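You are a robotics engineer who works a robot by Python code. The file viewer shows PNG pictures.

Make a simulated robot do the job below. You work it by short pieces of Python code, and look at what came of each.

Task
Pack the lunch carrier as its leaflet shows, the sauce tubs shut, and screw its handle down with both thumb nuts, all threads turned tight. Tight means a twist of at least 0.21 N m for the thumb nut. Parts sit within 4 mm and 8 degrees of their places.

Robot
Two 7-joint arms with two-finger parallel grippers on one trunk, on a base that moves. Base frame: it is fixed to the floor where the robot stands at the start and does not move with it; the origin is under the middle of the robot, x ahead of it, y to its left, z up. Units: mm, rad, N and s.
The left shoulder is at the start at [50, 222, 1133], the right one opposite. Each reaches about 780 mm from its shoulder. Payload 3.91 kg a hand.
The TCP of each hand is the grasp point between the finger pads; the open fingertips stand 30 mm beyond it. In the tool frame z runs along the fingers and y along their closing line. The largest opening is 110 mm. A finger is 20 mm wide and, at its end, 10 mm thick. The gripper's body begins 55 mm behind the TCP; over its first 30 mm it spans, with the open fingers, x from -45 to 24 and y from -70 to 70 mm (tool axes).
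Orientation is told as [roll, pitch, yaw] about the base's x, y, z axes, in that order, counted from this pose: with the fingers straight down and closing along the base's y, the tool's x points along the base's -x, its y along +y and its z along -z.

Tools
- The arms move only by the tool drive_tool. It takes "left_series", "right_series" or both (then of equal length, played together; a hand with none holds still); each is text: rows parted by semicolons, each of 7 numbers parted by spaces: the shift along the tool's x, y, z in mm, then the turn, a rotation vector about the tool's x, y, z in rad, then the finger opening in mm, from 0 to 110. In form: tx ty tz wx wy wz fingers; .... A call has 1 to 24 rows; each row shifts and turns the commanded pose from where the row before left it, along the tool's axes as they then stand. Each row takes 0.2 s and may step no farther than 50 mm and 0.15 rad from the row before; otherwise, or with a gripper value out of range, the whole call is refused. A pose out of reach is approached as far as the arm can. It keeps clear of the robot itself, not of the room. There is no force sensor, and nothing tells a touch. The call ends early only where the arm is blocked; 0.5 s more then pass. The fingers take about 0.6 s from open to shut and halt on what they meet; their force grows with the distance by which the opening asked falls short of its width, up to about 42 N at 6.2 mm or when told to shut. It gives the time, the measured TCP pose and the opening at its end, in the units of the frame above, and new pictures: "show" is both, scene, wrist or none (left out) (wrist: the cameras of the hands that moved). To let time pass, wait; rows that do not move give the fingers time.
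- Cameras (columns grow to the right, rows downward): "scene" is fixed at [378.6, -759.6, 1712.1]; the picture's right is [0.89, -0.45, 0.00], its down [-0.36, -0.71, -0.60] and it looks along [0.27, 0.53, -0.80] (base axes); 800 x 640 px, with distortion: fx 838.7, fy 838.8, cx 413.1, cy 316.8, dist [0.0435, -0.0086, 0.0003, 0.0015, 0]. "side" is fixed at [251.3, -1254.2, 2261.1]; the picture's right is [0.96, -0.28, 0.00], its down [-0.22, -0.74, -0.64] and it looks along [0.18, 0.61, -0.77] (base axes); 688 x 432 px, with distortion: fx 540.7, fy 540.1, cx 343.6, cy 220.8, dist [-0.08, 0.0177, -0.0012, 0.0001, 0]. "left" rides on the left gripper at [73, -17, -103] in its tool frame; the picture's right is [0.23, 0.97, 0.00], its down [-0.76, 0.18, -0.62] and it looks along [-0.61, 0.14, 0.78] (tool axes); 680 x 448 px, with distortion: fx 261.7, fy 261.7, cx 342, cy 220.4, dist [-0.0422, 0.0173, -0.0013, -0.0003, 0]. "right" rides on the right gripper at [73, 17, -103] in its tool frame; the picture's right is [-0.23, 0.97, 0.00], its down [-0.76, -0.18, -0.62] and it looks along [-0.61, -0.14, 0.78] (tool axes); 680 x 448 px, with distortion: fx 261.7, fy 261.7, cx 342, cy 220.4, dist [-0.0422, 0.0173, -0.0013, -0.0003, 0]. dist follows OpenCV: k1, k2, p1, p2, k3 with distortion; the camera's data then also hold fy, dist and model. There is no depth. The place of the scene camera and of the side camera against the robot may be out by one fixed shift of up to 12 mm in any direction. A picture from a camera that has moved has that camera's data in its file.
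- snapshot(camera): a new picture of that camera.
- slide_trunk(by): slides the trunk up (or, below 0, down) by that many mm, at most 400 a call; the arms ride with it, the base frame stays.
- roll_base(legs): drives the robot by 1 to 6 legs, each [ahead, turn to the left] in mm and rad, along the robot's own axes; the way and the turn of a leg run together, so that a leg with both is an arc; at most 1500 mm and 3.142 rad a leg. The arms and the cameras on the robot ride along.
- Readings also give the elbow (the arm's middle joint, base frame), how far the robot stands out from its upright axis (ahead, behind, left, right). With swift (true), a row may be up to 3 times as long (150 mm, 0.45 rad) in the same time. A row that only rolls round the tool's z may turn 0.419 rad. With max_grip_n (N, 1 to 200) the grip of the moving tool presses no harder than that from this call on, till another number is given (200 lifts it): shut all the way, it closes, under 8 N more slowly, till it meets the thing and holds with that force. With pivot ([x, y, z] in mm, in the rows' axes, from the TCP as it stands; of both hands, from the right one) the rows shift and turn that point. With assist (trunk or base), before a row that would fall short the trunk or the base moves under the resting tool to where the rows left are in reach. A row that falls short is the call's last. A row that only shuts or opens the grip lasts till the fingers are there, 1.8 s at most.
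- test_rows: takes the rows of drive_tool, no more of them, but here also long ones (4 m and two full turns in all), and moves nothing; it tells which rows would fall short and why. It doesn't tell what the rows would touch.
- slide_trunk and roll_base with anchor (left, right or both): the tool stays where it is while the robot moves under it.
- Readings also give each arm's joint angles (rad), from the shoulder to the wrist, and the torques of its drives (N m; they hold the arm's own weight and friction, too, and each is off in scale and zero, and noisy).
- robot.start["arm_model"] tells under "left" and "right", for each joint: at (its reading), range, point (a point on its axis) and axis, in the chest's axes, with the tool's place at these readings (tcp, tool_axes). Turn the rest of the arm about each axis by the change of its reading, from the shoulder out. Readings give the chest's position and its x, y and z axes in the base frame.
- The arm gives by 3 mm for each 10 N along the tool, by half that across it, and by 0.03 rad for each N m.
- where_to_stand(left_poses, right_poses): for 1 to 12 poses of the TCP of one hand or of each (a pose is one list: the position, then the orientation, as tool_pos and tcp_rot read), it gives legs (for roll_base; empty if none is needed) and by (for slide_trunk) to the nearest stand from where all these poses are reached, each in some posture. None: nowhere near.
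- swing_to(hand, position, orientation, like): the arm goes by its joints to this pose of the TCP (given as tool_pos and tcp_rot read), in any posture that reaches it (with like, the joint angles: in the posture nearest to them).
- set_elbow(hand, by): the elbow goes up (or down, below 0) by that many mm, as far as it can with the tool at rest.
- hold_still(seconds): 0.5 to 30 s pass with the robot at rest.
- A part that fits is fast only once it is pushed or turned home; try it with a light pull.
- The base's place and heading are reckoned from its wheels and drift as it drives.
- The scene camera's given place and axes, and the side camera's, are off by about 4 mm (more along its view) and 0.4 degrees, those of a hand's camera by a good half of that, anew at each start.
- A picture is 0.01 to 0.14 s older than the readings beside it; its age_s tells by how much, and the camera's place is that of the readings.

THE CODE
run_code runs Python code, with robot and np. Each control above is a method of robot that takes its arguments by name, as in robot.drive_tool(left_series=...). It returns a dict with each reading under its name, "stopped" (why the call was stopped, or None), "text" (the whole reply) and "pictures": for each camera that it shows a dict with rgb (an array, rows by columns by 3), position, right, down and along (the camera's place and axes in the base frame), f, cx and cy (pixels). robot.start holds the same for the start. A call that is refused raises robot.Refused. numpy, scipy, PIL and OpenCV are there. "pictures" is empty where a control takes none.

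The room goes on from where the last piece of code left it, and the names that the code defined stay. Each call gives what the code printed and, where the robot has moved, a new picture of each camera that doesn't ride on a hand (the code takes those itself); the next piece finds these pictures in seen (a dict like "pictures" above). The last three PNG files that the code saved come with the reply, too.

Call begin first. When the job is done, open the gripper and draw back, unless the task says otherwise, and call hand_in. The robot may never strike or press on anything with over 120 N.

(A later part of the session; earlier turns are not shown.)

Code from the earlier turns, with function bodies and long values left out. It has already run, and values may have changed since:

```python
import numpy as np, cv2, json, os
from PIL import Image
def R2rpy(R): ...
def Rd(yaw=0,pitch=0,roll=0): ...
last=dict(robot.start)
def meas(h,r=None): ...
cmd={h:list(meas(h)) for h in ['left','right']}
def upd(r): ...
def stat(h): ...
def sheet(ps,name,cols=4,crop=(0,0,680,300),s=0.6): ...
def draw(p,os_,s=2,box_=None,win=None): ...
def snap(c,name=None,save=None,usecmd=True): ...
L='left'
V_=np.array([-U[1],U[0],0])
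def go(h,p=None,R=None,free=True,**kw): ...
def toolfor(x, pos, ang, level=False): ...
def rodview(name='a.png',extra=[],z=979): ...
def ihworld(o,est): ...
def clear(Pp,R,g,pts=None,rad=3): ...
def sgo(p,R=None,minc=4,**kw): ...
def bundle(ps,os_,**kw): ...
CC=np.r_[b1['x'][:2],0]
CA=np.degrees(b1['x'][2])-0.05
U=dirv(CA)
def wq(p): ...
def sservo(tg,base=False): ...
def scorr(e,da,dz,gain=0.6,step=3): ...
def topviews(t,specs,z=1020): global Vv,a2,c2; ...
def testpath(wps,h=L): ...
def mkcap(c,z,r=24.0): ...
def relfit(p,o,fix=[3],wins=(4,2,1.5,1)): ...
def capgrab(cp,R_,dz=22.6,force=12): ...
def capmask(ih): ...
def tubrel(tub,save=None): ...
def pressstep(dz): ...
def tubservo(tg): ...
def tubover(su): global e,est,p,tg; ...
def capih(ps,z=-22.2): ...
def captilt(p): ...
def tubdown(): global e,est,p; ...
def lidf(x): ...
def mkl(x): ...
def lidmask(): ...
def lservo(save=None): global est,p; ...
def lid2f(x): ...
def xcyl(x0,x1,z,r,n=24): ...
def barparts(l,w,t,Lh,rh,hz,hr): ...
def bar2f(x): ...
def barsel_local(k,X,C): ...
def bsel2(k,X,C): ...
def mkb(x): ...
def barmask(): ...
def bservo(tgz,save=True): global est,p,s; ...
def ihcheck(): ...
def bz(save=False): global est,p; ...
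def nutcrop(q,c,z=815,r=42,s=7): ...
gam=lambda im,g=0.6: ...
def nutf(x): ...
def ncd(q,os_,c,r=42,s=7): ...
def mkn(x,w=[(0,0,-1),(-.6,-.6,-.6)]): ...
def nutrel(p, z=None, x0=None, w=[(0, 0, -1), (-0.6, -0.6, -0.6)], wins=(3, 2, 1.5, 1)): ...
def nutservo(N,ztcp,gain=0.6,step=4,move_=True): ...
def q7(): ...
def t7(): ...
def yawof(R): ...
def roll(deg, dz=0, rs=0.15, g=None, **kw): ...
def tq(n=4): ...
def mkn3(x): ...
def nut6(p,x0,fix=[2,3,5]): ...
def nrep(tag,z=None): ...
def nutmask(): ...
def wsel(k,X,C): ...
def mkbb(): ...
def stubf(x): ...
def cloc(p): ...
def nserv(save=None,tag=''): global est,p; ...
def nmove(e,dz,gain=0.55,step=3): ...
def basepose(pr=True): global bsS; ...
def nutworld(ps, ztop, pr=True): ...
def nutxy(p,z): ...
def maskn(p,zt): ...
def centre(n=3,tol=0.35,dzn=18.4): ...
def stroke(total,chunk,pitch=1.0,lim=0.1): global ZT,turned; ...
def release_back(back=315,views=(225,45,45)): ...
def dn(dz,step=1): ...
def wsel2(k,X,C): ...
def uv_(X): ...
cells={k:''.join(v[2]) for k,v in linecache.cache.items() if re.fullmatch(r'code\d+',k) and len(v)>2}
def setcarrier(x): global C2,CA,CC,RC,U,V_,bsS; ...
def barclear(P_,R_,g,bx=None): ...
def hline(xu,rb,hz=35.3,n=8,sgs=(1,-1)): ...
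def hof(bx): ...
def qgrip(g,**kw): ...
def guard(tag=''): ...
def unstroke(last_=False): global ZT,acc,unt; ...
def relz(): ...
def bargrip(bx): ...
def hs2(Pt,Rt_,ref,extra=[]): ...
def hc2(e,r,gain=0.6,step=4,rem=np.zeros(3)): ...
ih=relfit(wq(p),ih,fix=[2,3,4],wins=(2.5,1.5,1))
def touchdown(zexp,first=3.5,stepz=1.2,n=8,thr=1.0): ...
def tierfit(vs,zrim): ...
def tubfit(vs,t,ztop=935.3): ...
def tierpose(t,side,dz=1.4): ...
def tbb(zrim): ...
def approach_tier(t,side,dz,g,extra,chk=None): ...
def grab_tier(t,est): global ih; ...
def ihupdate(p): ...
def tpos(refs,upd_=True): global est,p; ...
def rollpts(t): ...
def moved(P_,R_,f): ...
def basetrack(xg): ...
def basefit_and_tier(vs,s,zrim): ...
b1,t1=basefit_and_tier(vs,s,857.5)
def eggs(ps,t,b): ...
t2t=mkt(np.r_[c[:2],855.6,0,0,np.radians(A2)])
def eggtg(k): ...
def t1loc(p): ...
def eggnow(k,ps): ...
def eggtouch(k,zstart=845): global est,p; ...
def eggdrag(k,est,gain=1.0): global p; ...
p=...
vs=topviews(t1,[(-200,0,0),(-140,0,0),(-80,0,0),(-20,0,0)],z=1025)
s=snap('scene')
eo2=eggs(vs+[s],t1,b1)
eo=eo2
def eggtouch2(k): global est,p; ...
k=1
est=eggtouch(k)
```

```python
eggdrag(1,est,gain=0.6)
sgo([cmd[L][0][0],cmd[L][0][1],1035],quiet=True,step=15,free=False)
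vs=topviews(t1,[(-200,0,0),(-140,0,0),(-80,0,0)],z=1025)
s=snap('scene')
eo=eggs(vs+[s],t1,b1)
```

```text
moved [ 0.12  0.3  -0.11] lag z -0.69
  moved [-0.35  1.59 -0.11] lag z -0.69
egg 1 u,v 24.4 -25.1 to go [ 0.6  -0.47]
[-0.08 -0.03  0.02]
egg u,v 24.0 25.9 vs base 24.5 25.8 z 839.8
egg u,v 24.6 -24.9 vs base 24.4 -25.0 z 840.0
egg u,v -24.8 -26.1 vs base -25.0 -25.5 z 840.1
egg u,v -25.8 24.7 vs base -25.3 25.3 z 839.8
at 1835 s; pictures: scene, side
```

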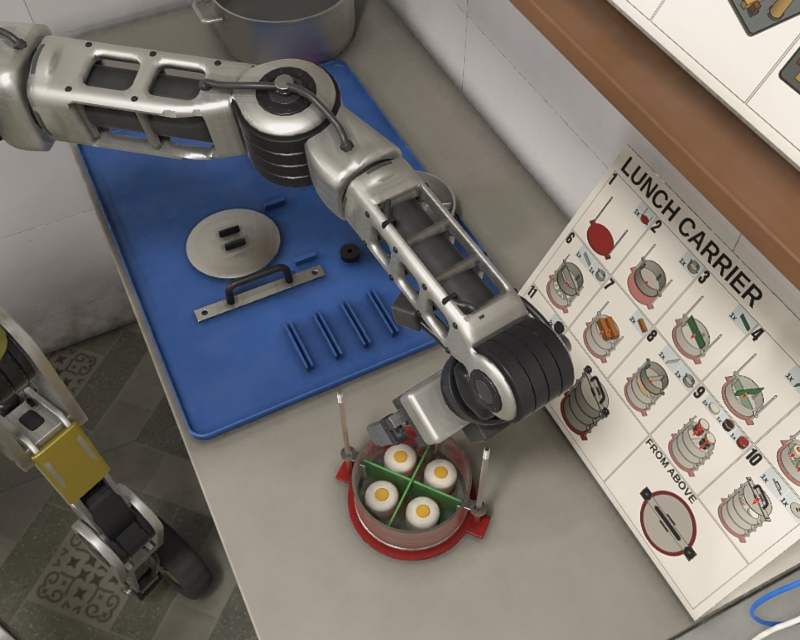

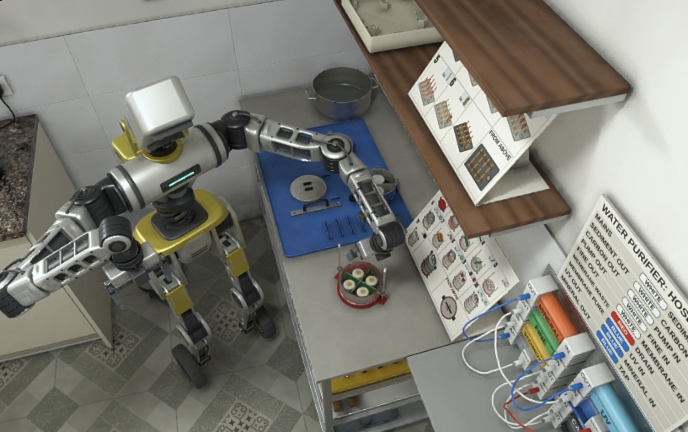

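```python
print(len(cells),list(cells)[-40:])
for k,v in cells.items():
    if isinstance(v,str) and ('t2t' in v): print('-----',k);print(v[-1800:])
```

```text
215 ['code175', 'code176', 'code177', 'code178', 'code179', 'code180', 'code181', 'code182', 'code183', 'code184', 'code185', 'code186', 'code187', 'code188', 'code189', 'code190', 'code191', 'code192', 'code193', 'code194', 'code195', 'code196', 'code197', 'code198', 'code199', 'code200', 'code201', 'code202', 'code203', 'code204', 'code205', 'code206', 'code207', 'code208', 'code209', 'code210', 'code211', 'code212', 'code213', 'code214']
at 1835 s; pictures: none, as the robot has not moved
```

```python
import linecache
kk=[k for k in linecache.cache if 'code' in k and len(k)<30]
print(kk[-5:],len(kk))
for k in kk:
    try: cells[k.strip('<>')]=''.join(linecache.cache[k][2])
    except Exception as e: pass
print(list(cells)[-5:])
for k,v in cells.items():
    if isinstance(v,str) and ('t2t' in v) and 'cells' not in v: print('-----',k);print(v[-1800:])
```

```text
['code257', 'code258', 'code259', 'code260', 'code261'] 262
['code257', 'code258', 'code259', 'code260', 'code261']
----- code245

for P_,R_ in path: go(L,P_,R_,quiet=True,step=10 if P_[2]>900 else 6,rstep=0.04,free=False)
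stat(L);p=snap(L);print(ihupdate(p))
q=touchdown(Pt[2]+0.5,first=4.5,thr=1.1)
setgrip(L,7);setgrip(L,13);p=snap(L)
dn(-15,step=3);dn(-30,step=8);p=snap(L)
c,R_=objworld(ih['x'],q['est']);t2t=mkt(np.r_[c[:2],855.6,0,0,np.radians(A2)]);t2t['fix']=[3,4]
bundle([p],[t2t],wins=(4,3,2,1.5,1),poses=False);print(t2t['x'][:3],np.degrees(t2t['x'][5]),p['est'][0]-cmd[L][0])
Image.fromarray(draw(p,[t2t],s=3,box_=(220,0,660,320))).save('a.png')
print(inspect.getsource(lrect),Lw,Lh)
Image.fromarray(np.hstack([lrect(pics[n],0,0,Lw,Lh,2) for n in('lf1',)])).save('b.png')
at 1835 s; pictures: none, as the robot has not moved
```

```python
print(cells['code238'][-1200:])
Pg,Rg,yaw=tierpose(t2t,250,5);print(Pg,yaw)
path=[(np.array([600,-150,1058.]),Rd(-85)),(np.array([610,100,1020.]),Rg),(Pg+[0,0,100],Rg)]
print(testpath(path+[(Pg,Rg)]))
sgo([cmd[L][0][0],cmd[L][0][1],1050],quiet=True)
for P_,R_ in path: sgo(P_,R_,quiet=True,g=60)
p=snap(L);bundle([p],[t2t],wins=(4,3,2,1.5,1),poses=False);print(t2t['x'][:3],np.degrees(t2t['x'][5]),p['est'][0]-cmd[L][0])
Image.fromarray(draw(p,[t2t],s=3,box_=(220,0,660,320))).save('a.png')
```

```text
grab_tier(t2,est);print(guard());refs=[tbb(912)]
dn(-3,step=1);d,da=tpos(refs);print(guard(),tq(2))
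P0,R0=cmd[L][0].copy(),cmd[L][1].copy()
[602.06 236.62 860.32] -110.31985731622115
every row is in reach
n 354 median |r| 0.211 inl 0.95
[662.27 214.78 856.13] -90.26049875062964 [ 1.23 -0.73 -0.77]
at 1842 s; pictures: scene, side, a.png
```

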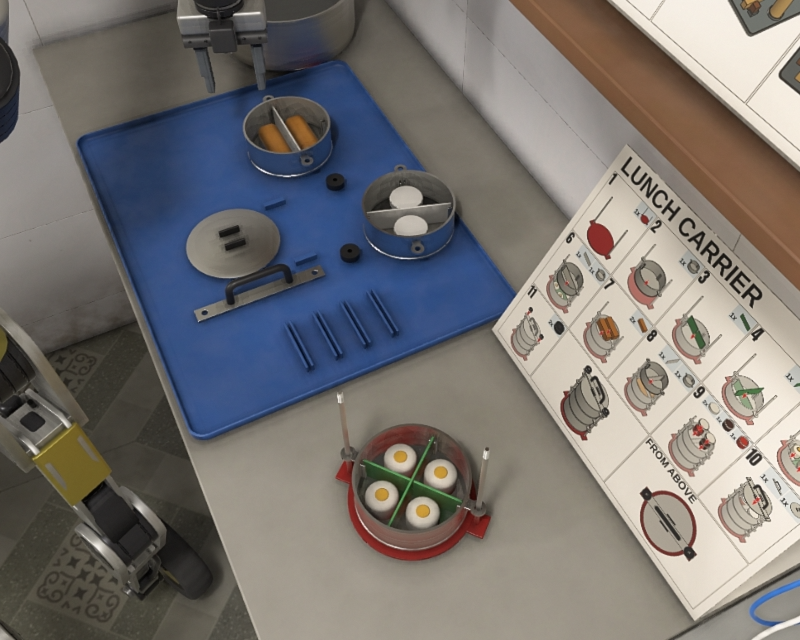

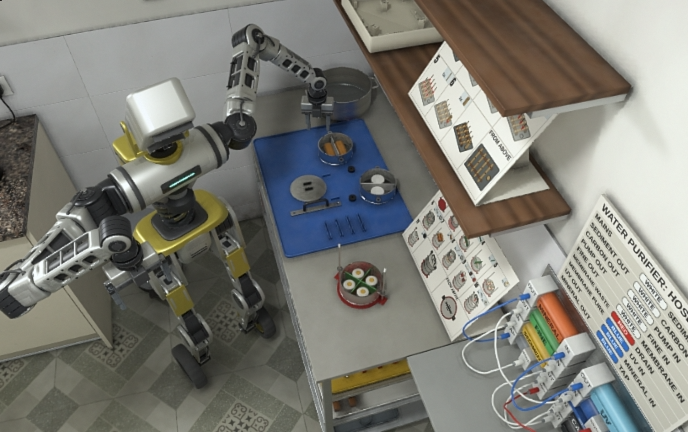

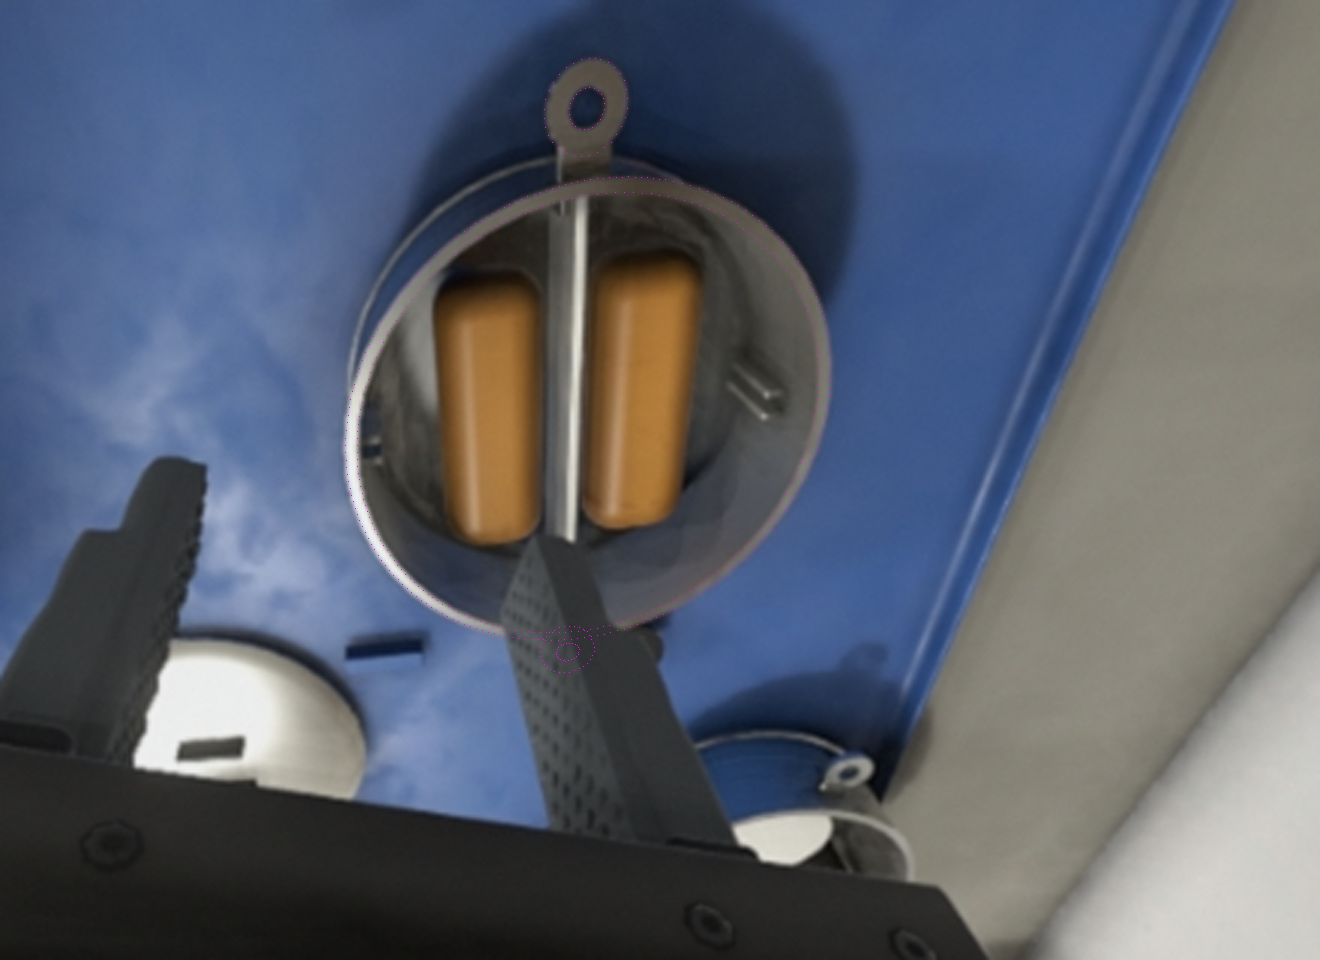

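```python
t2t['x'][2]=855.5
t2t.pop('fix',None)
p,est=approach_tier(t2t,250,5,14,[])
Image.fromarray(draw(p,[t2t],s=3,box_=(220,0,660,320))).save('a.png')
```

```text
hand err [ 1.91 -0.02 44.46] [ 0.18  0.01 -0.28] vis-cmd [ 1.91 -0.02 -0.54]
  hand err [ 0.3  -0.27 32.98] [ 0.14 -0.02 -0.29] vis-cmd [ 1.44 -0.28 -1.56]
  hand err [-0.28 -0.16 20.79] [0.17 0.05 0.25] vis-cmd [ 1.04 -0.33 -0.77]
  hand err [-0.38 -0.41  8.47] [0.16 0.05 0.26] vis-cmd [ 0.83 -0.64 -0.3 ]
  hand err [ 0.13  0.49 -0.29] [0.13 0.02 0.19] vis-cmd [ 1.19  0.1  -0.59]
at 1847 s; pictures: scene, side, a.png
```

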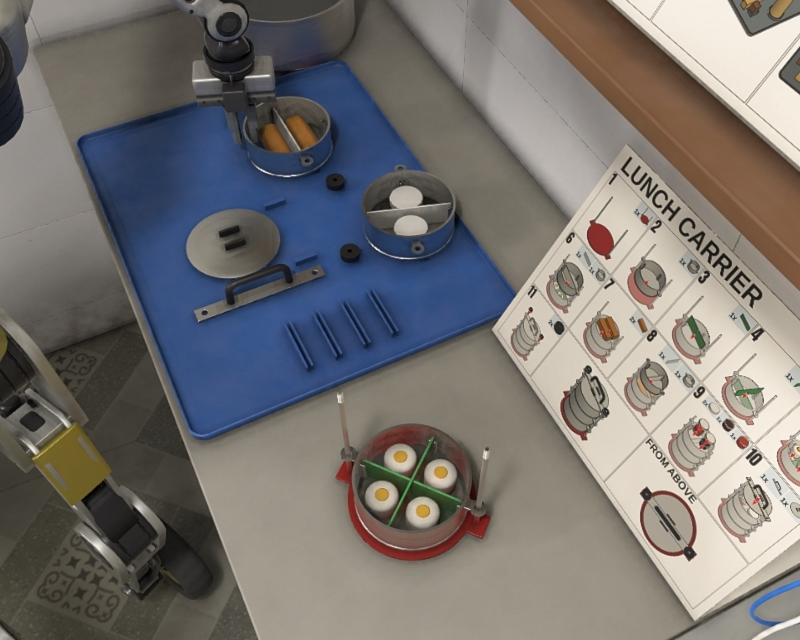

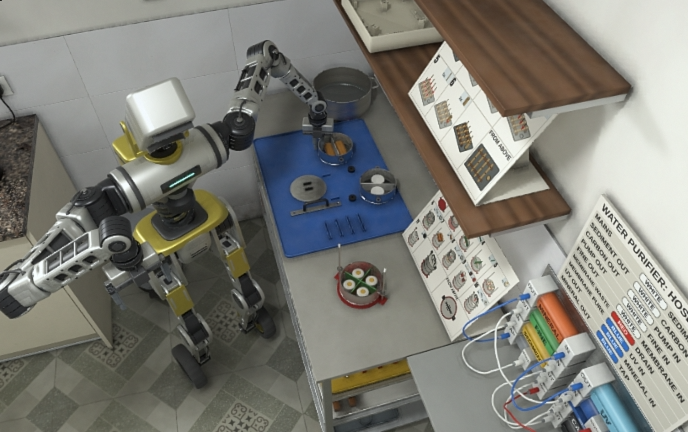

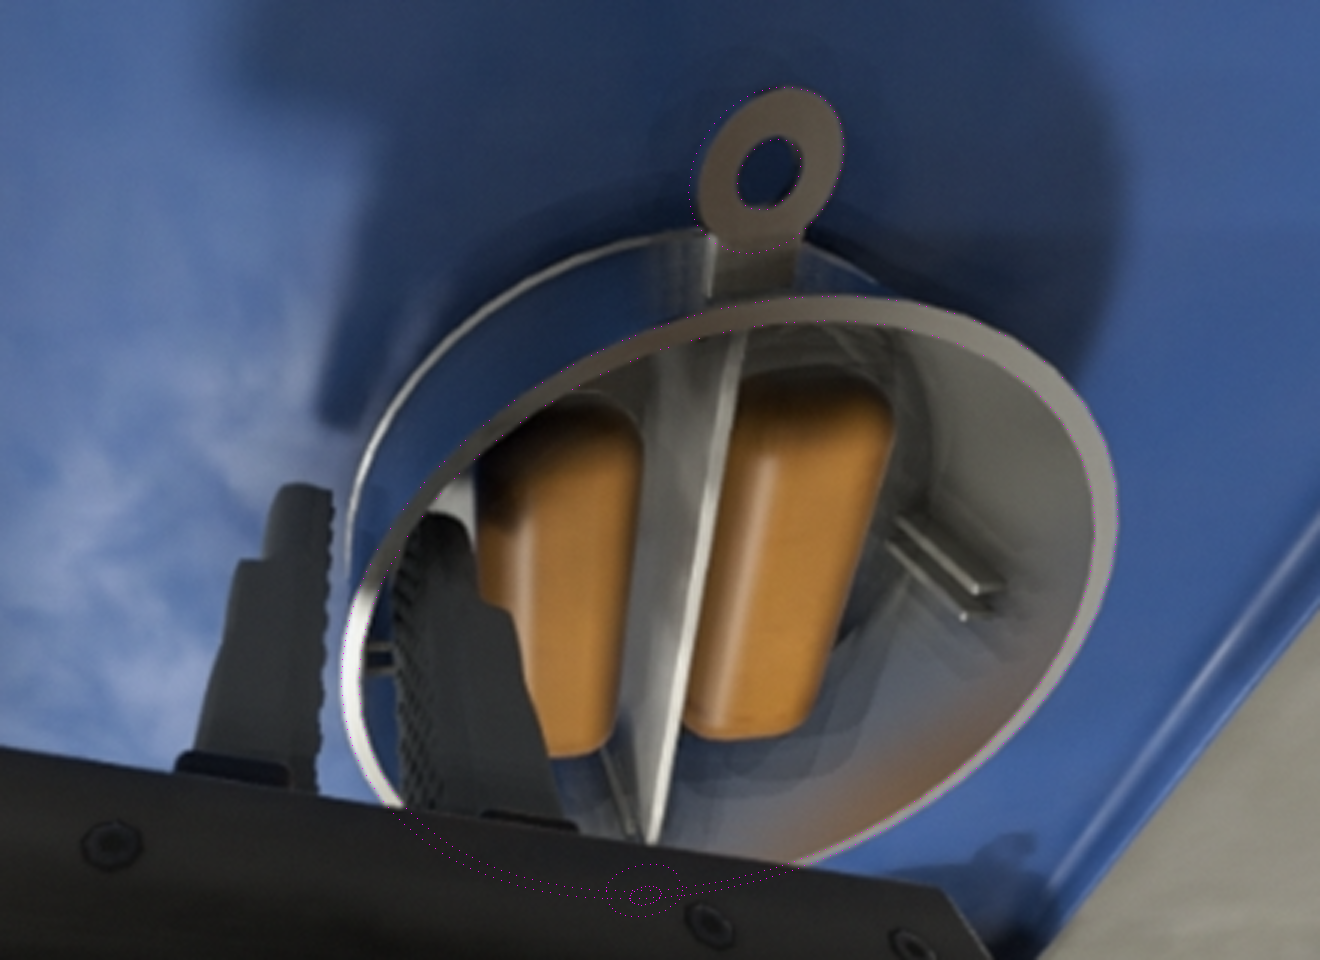

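```python
grab_tier(t2t,est)
dn(-6,step=2);p=snap(L);print(ihupdate(p))
dn(-70,step=8);p=snap(L);print(ihupdate(p),last['left_finger_gap'])
Pt,Rt=toolfor(ih['x'],CC+[0,0,1060],CA,True);print(Pt,np.degrees(R2rpy(Rt)))
path=[(np.array([610,100,1020.]),cmd[L][1].copy()),(np.array([590,-150,1065.]),Rd(-85)),(Pt,Rt)]
print(testpath(path+[(Pt-[0,0,155],Rt)]))
Image.fromarray(draw(wq(p),[ih],s=3,box_=(220,0,660,320))).save('a.png')
```

```text
gap 8.4 
gap 5.9 
gap 4.0 
pre [ 0.72 64.05 -4.64] 19.81325481644093 now [ 0.25 63.85 -4.38] [-0.01  0.02 20.21]
(array([ 0.02, 63.85, -4.44]), array([-0.22,  0.  , 20.41]))
(array([-0.07, 63.8 , -4.35]), array([-0.47, -0.04, 20.55])) 4.0
[ 504.95 -414.15 1063.83] [  0.47   0.04 -71.45]
left hand would fall short: row 4 (row 4: joint 1, 2 at its end (1 is at the shoulder); short by 30.0 mm and 0.0 rad; another posture of the arm reaches the last pose; with assist the robot looks for a place from which the rows are in reach)
at 1852 s; pictures: scene, side, a.png
```

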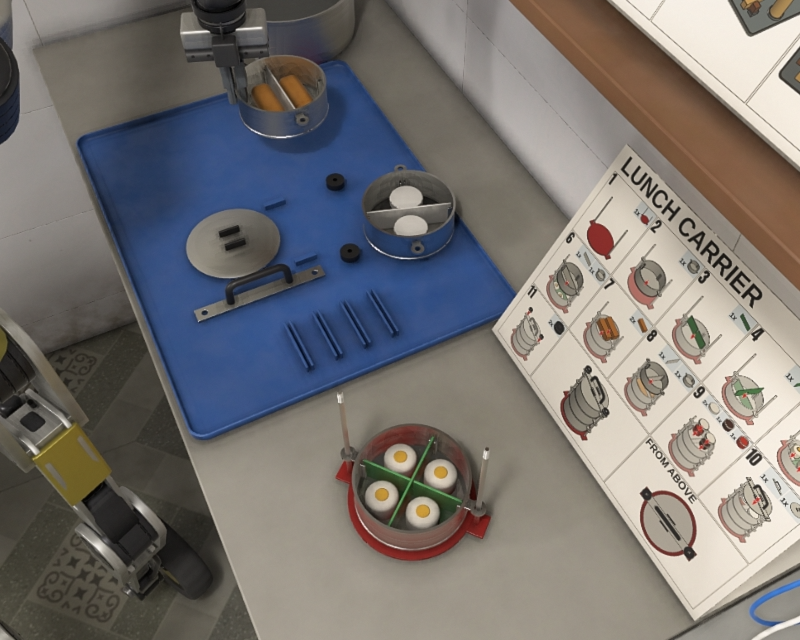

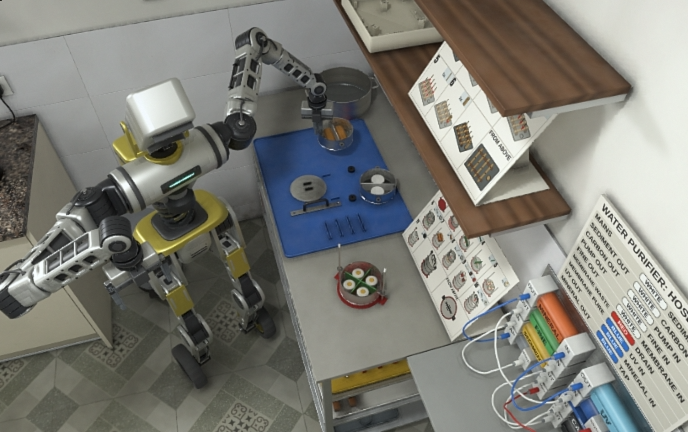

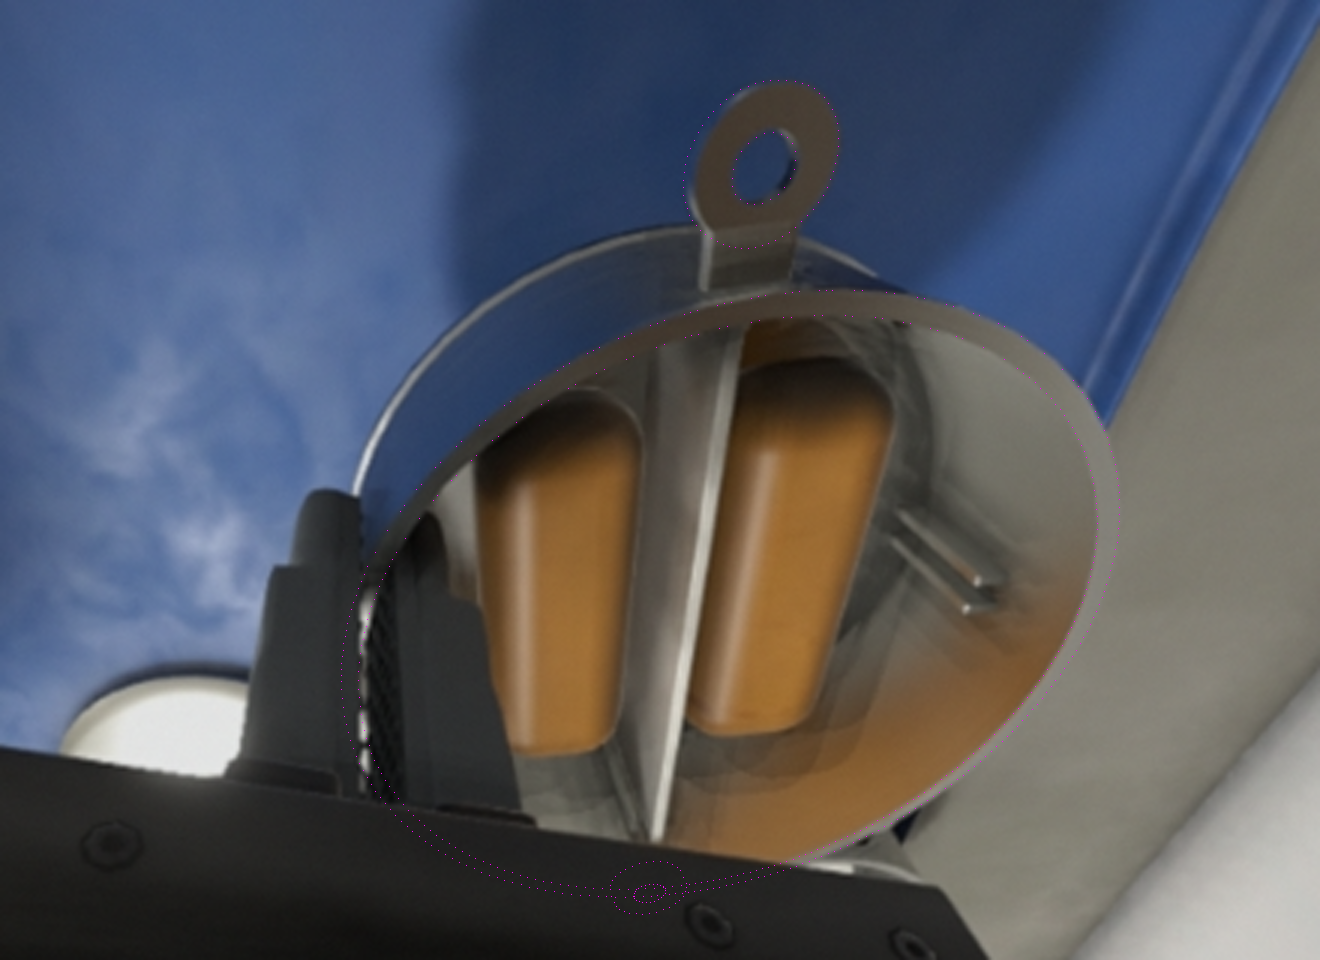

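```python
for P_,R_ in path: go(L,P_,R_,quiet=True,step=10,rstep=0.04,free=False)
stat(L)
print(testpath([(Pt-[0,0,50],Rt),(Pt-[0,0,100],Rt),(Pt-[0,0,158],Rt)]))
print(last['left_elbow'],last['left_joint angles']);print([ (j['range']) for j in robot.start['arm_model']['left']['joints']] if 'joints' in robot.start['arm_model']['left'] else robot.start['arm_model']['left'])
print(guard())
```

```text
left t=1869 pos [ 506.4 -413.6 1062.4] rpy [  0.57  -0.11 -71.73] gap 4.0 err [ 1.45  0.55 -1.43] rerr [-0.11 -0.15 -0.29] q [-0.9   2.47  0.66  1.67  2.08 -1.13  0.54] 
left hand would fall short: row 3 (row 3: joint 1, 2 at its end (1 is at the shoulder); short by 31.0 mm and 0.0 rad; another posture of the arm reaches the last pose; with assist the robot looks for a place from which the rows are in reach)
[542.5, -153.5, 1366.1] [-0.899, 2.47, 0.66, 1.667, 2.079, -1.134, 0.536]
{'at': [1.53292, 0.55589, -1.12312, 1.89578, 1.68232, -1.98531, 1.35612], 'range': [[-1.15192, 2.96706], [-0.40143, 2.56563], [-2.56563, 2.56563], [0.03491, 2.51327], [-2.86234, 2.86234], [-2.00713, 2.00713], [-3.00197, 3.00197]], 'point': [[50.0, 157.8, 0.0], [50.0, 222.2, 0.0], [125.8, 269.3, -2.9], [312.5, 364.0, -1.3], [349.7, 286.7, 37.9], [387.8, 111.6, 116.8], [387.8, 111.5, 61.8]], 'axis': [[0.0, -1.0, 0.0], [0.0379, 0.0, 0.9993], [-0.8488, -0.5277, 0.0322], [0.1941, -0.3677, -0.9095], [-0.195, 0.8941, -0.4031], [-0.977, -0.213, 0.0001], [0.0, 0.0005, 1.0]], 'slides': [False, False, False, False, False, False, False], 'tcp': [387.8, 111.5, -73.2], 'tool_axes': [[-1.0, 0.0, 0.0], [0.0, 1.0, -0.0005], [0.0, -0.0005, -1.0]]}
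[-0.09 -0.04  0.03]
at 1869 s; pictures: scene, side
```

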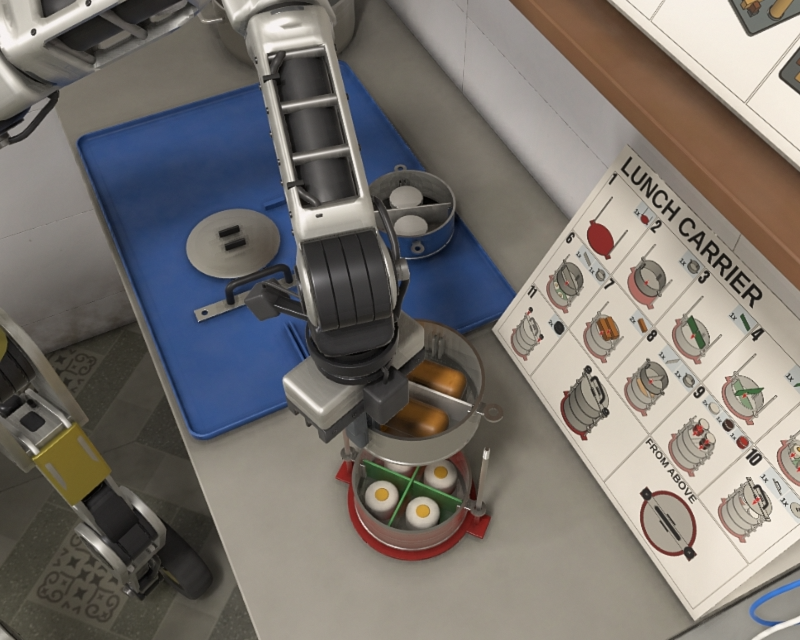

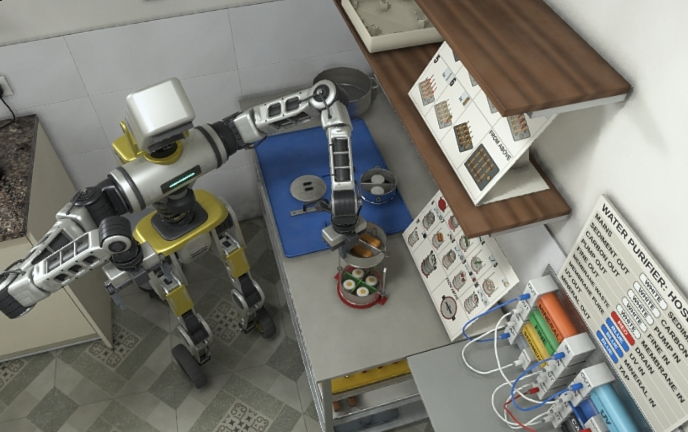

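```python
for k,v in cells.items():
    if 'set_elbow' in v and 'cells' not in v:
        print(k,[l for l in v.split('\n') if 'set_elbow' in l])
print(np.array([q['q'][L] for q in vs]))
```

```text
code23 ["r=upd(robot.set_elbow(hand=L,by=-120));stat(L);print(last['left_elbow'])"]
[[ 1.65  0.94 -1.82  1.92  1.04 -1.5  -1.31]
 [ 1.58  0.66 -1.75  1.38  1.32 -1.84 -0.6 ]
 [ 1.57  0.58 -1.77  0.88  1.71 -1.94  0.03]]
at 1869 s; pictures: none, as the robot has not moved
```

```python
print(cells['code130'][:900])
dn(-25,step=8)
m0=meas(L)
r=upd(robot.slide_trunk(by=-70,anchor='left'));print(r['stopped'],last['chest position'],meas(L)[0]-m0[0]);stat(L)
p=snap(L);print(ihupdate(p))
print(testpath([(Pt-[0,0,50],Rt),(Pt-[0,0,100],Rt),(Pt-[0,0,175],Rt)]))
```

```text
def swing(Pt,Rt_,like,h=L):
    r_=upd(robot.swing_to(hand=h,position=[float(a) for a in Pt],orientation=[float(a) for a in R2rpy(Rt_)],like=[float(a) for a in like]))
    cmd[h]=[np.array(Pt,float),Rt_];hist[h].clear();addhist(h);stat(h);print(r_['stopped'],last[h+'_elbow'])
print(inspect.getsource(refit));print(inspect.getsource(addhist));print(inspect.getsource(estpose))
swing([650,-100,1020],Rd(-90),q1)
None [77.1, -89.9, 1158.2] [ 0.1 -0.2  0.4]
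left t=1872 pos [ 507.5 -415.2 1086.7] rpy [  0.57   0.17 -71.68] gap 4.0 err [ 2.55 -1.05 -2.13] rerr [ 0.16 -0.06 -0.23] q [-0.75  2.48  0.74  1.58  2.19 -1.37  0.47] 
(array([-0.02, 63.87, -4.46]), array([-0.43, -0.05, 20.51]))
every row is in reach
at 1872 s; pictures: scene, side
```

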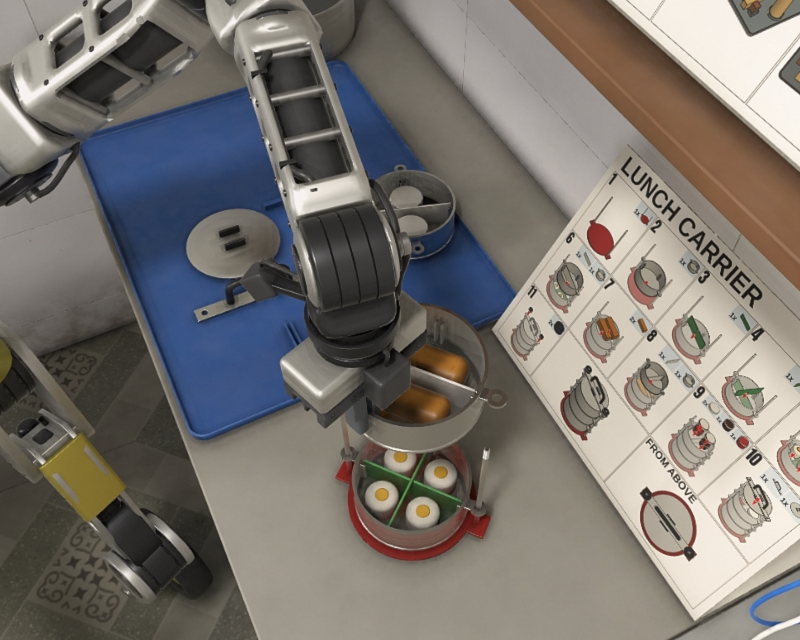

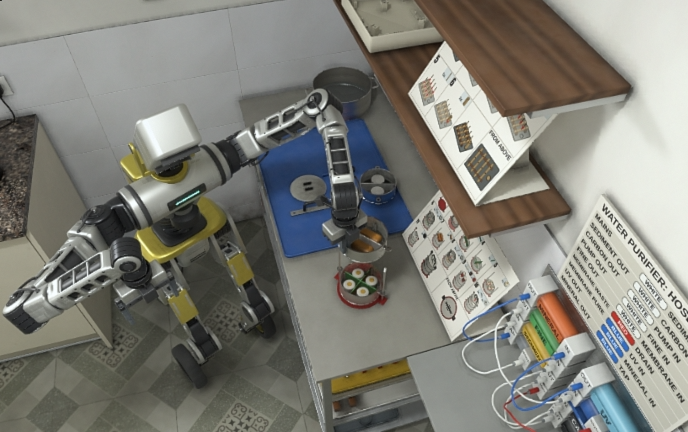

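```python
refs=[tbb(858),t1]
dn(35,step=8);d,da=tpos(refs)
for z in (1025,1008,1000):
    scorr(d*[1,1,0],da,z-d[2],gain=0.7,step=5);d,da=tpos(refs)
e2,da2=sservo(CC+[0,0,1000]);print(e2@U,e2@V_,guard())
rodview('b.png',[ihworld(ih,est)]);
```

```text
tier u 1.95 v 1.37 z 1049.15 da -0.26 tilt [ 0.24 -0.45] ears v [np.float64(1.1), np.float64(1.8)] vis-cmd [ 2.06 -0.4  -0.88] ih (array([-0.02, 63.93, -4.6 ]), array([-0.38,  0.02, 20.56]))
tier u 0.44 v 0.14 z 1025.19 da -0.28 tilt [ 0.09 -0.36] ears v [np.float64(-0.2), np.float64(0.6)] vis-cmd [ 1.7  -0.27 -0.76] ih (array([-0.04, 63.93, -4.53]), array([-0.42, -0.06, 20.53]))
tier u 0.28 v 0.19 z 1007.83 da 0.20 tilt [ 0.26 -0.06] ears v [np.float64(0.5), np.float64(-0.1)] vis-cmd [ 2.06 -0.6  -0.65] ih (array([-0.04, 63.9 , -4.47]), array([-0.44, -0.1 , 20.51]))
tier u -0.07 v -0.27 z 999.47 da 0.21 tilt [ 0.27 -0.06] ears v [np.float64(0.0), np.float64(-0.6)] vis-cmd [ 1.78 -0.86 -1.16] ih (array([-0.03, 63.89, -4.48]), array([-0.43, -0.08, 20.5 ]))
scene err [-0.98 -0.41 -0.55] 0.45 | by hand [-0.37  0.14 -0.55] 0.22 tilt [0.25 0.1 ] hand-cmd [ 1.66 -0.6  -1.19] 4.0
-0.3046732794177443 -1.0205307244616015 [-0.03 -0.03 -0.05]
at 1876 s; pictures: scene, side, a.png, b.png
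```

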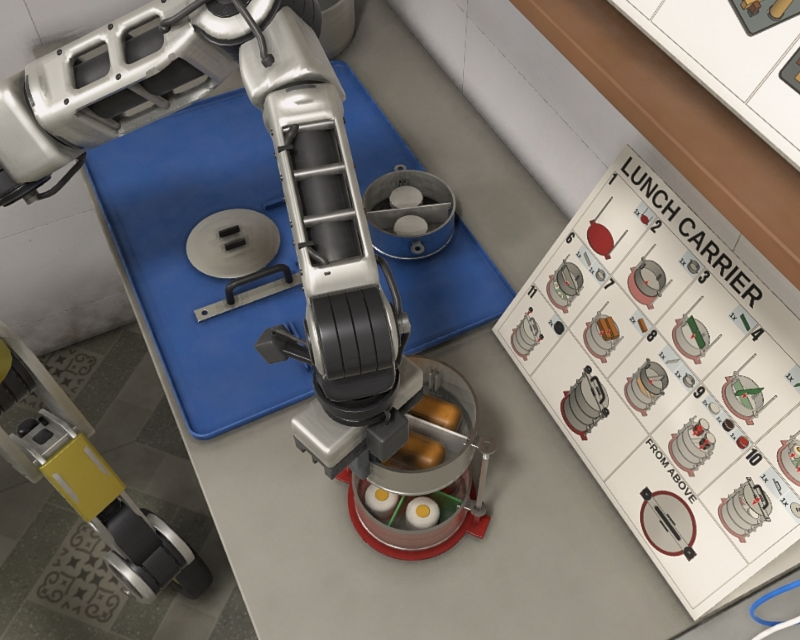

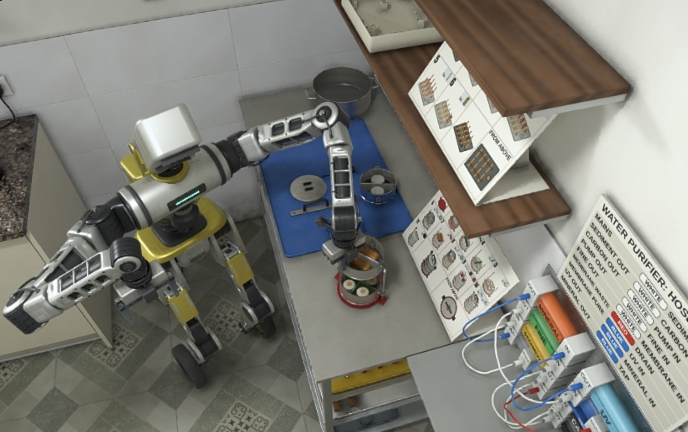

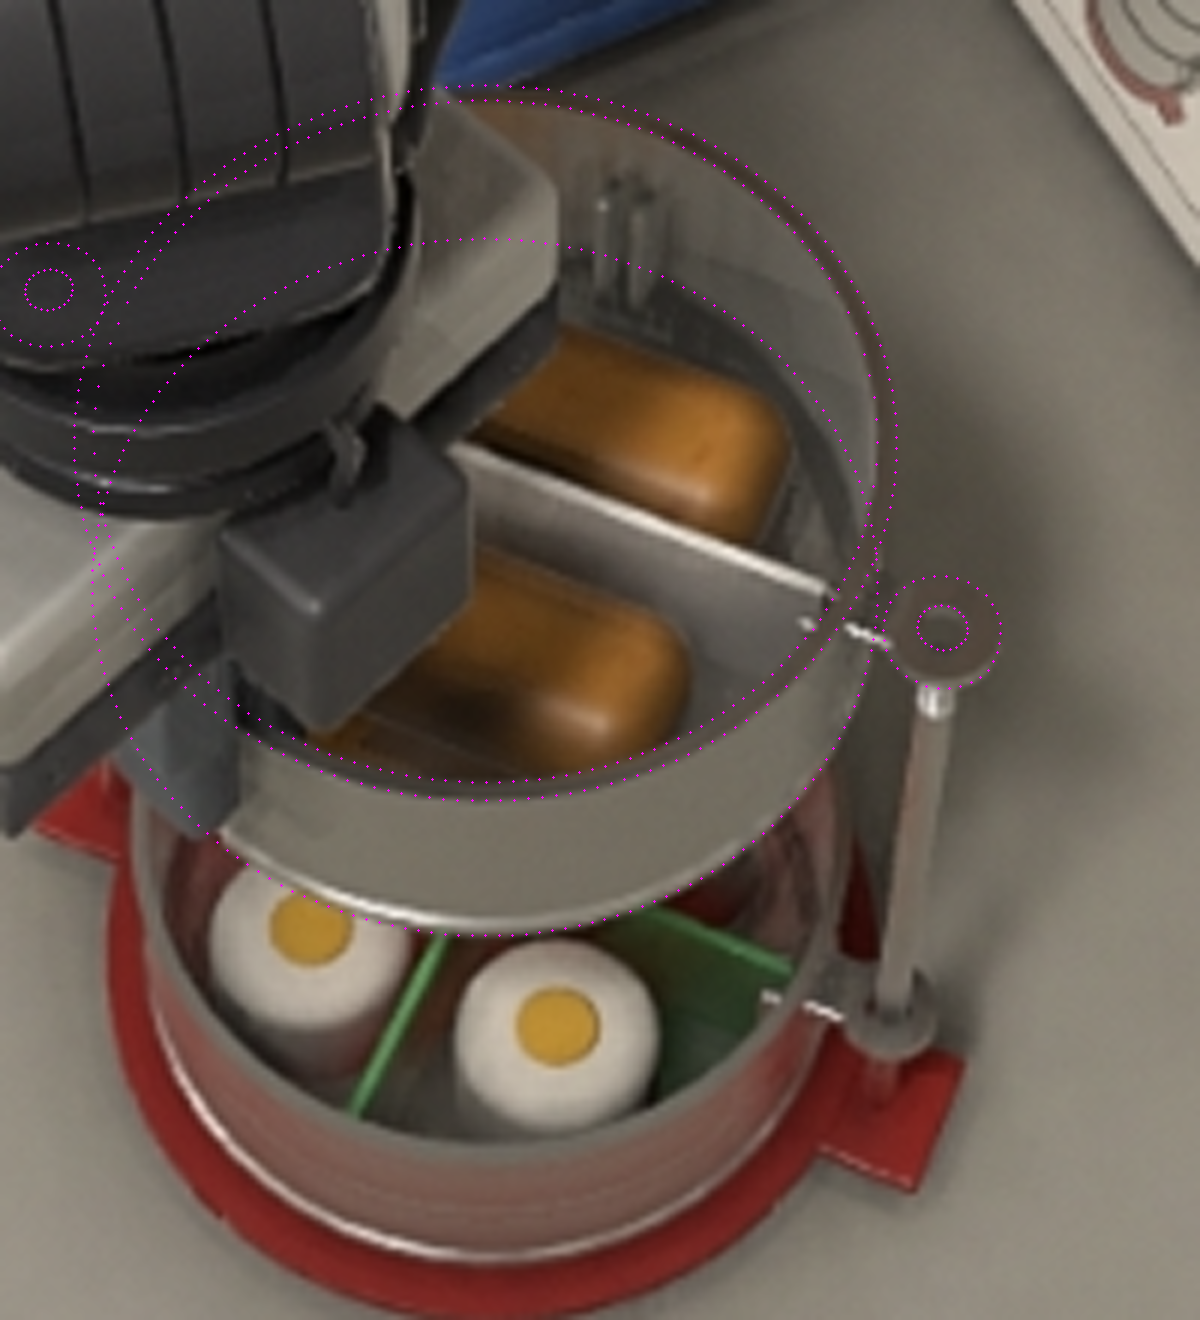

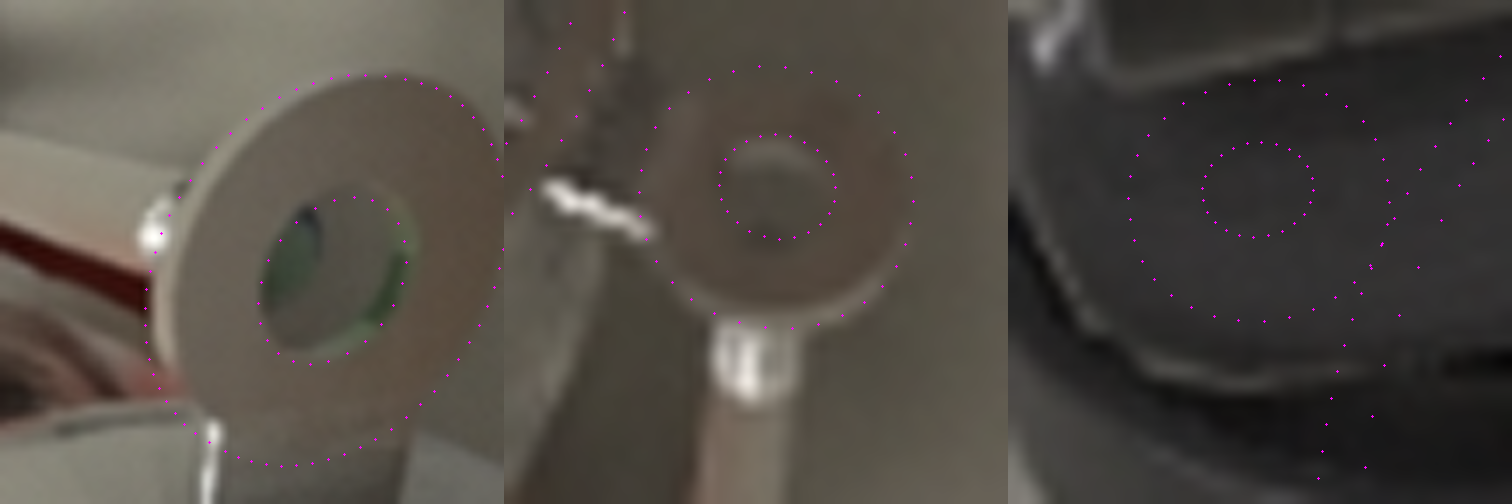

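```python
def both2():
    d,da=tpos(refs);e2,da2=sservo(CC+[0,0,0]);g_=guard()
    m=np.r_[0.5*(d[:2]+e2[:2]),d[2]];print('   mean u %.2f v %.2f da %.2f'%(m@U,m@V_,0.5*(da+da2)),'base',g_)
    return m,0.5*(da+da2)
m=np.r_[0.5*(d[:2]+e2[:2]),d[2]];dam=0.5*(da+da2)
ih0=ih['x'].copy()
for z in (995,991,987,982):
    scorr(m*[1,1,0],dam,z-m[2],gain=0.5 if z>990 else 0.3,step=1.5);m,dam=both2()
    assert abs(m[2]-z)<1.6 and np.abs(np.degrees(ih['x'][3:]-ih0[3:])).max()<0.8,(m,ih['x']-ih0)
rodview('b.png',[]);
```

```text
tier u -0.28 v 0.09 z 995.31 da 0.20 tilt [ 0.3  -0.11] ears v [np.float64(0.4), np.float64(-0.2)] vis-cmd [ 1.68 -0.77 -0.92] ih (array([-0.04, 63.88, -4.45]), array([-0.44, -0.08, 20.49]))
scene err [ -0.59   0.35 995.06] 0.15 | by hand [ -1.09   1.06 995.06] 0.21 tilt [0.32 0.11] hand-cmd [ 0.7   0.   -1.17] 4.0
   mean u -0.46 v -0.08 da 0.17 base [-0.05 -0.02 -0.03]
tier u -0.20 v 0.58 z 991.07 da -0.13 tilt [ 0.29 -0.2 ] ears v [np.float64(0.4), np.float64(0.8)] vis-cmd [ 1.85 -0.1  -0.98] ih (array([-0.04, 63.87, -4.43]), array([-0.45, -0.07, 20.51]))
scene err [ -0.18   0.31 990.83] 0.09 | by hand [ -0.38   0.32 990.83] -0.12 tilt [0.36 0.02] hand-cmd [ 1.15 -0.31 -1.22] 4.0
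   mean u -0.28 v 0.32 da -0.02 base [-0.06 -0.03 -0.01]
tier u 0.07 v 0.46 z 987.14 da -0.24 tilt [ 0.29 -0.19] ears v [np.float64(0.2), np.float64(0.8)] vis-cmd [ 1.83 -0.2  -0.67] ih (array([-0.02, 63.96, -4.55]), array([-0.41, -0.12, 20.47]))
scene err [ -0.2    0.31 986.74] -0.20 | by hand [ -1.     0.42 986.74] -0.23 tilt [0.36 0.04] hand-cmd [ 0.44 -0.02 -1.07] 4.0
   mean u -0.15 v 0.25 da -0.22 base [-0.04 -0.02 -0.07]
tier u -0.33 v 0.75 z 981.42 da -0.11 tilt [ 0.32 -0.25] ears v [np.float64(0.6), np.float64(0.9)] vis-cmd [ 1.86  0.33 -1.29] ih (array([-0.03, 63.96, -4.55]), array([-0.4 , -0.08, 20.49]))
scene err [ -0.39   0.62 981.38] -0.11 | by hand [  0.26   1.06 981.38] -0.10 tilt [0.42 0.  ] hand-cmd [ 1.74  0.65 -1.33] 4.0
   mean u -0.53 v 0.42 da -0.11 base [-0.   -0.01 -0.07]
at 1880 s; pictures: scene, side, a.png, b.png
```

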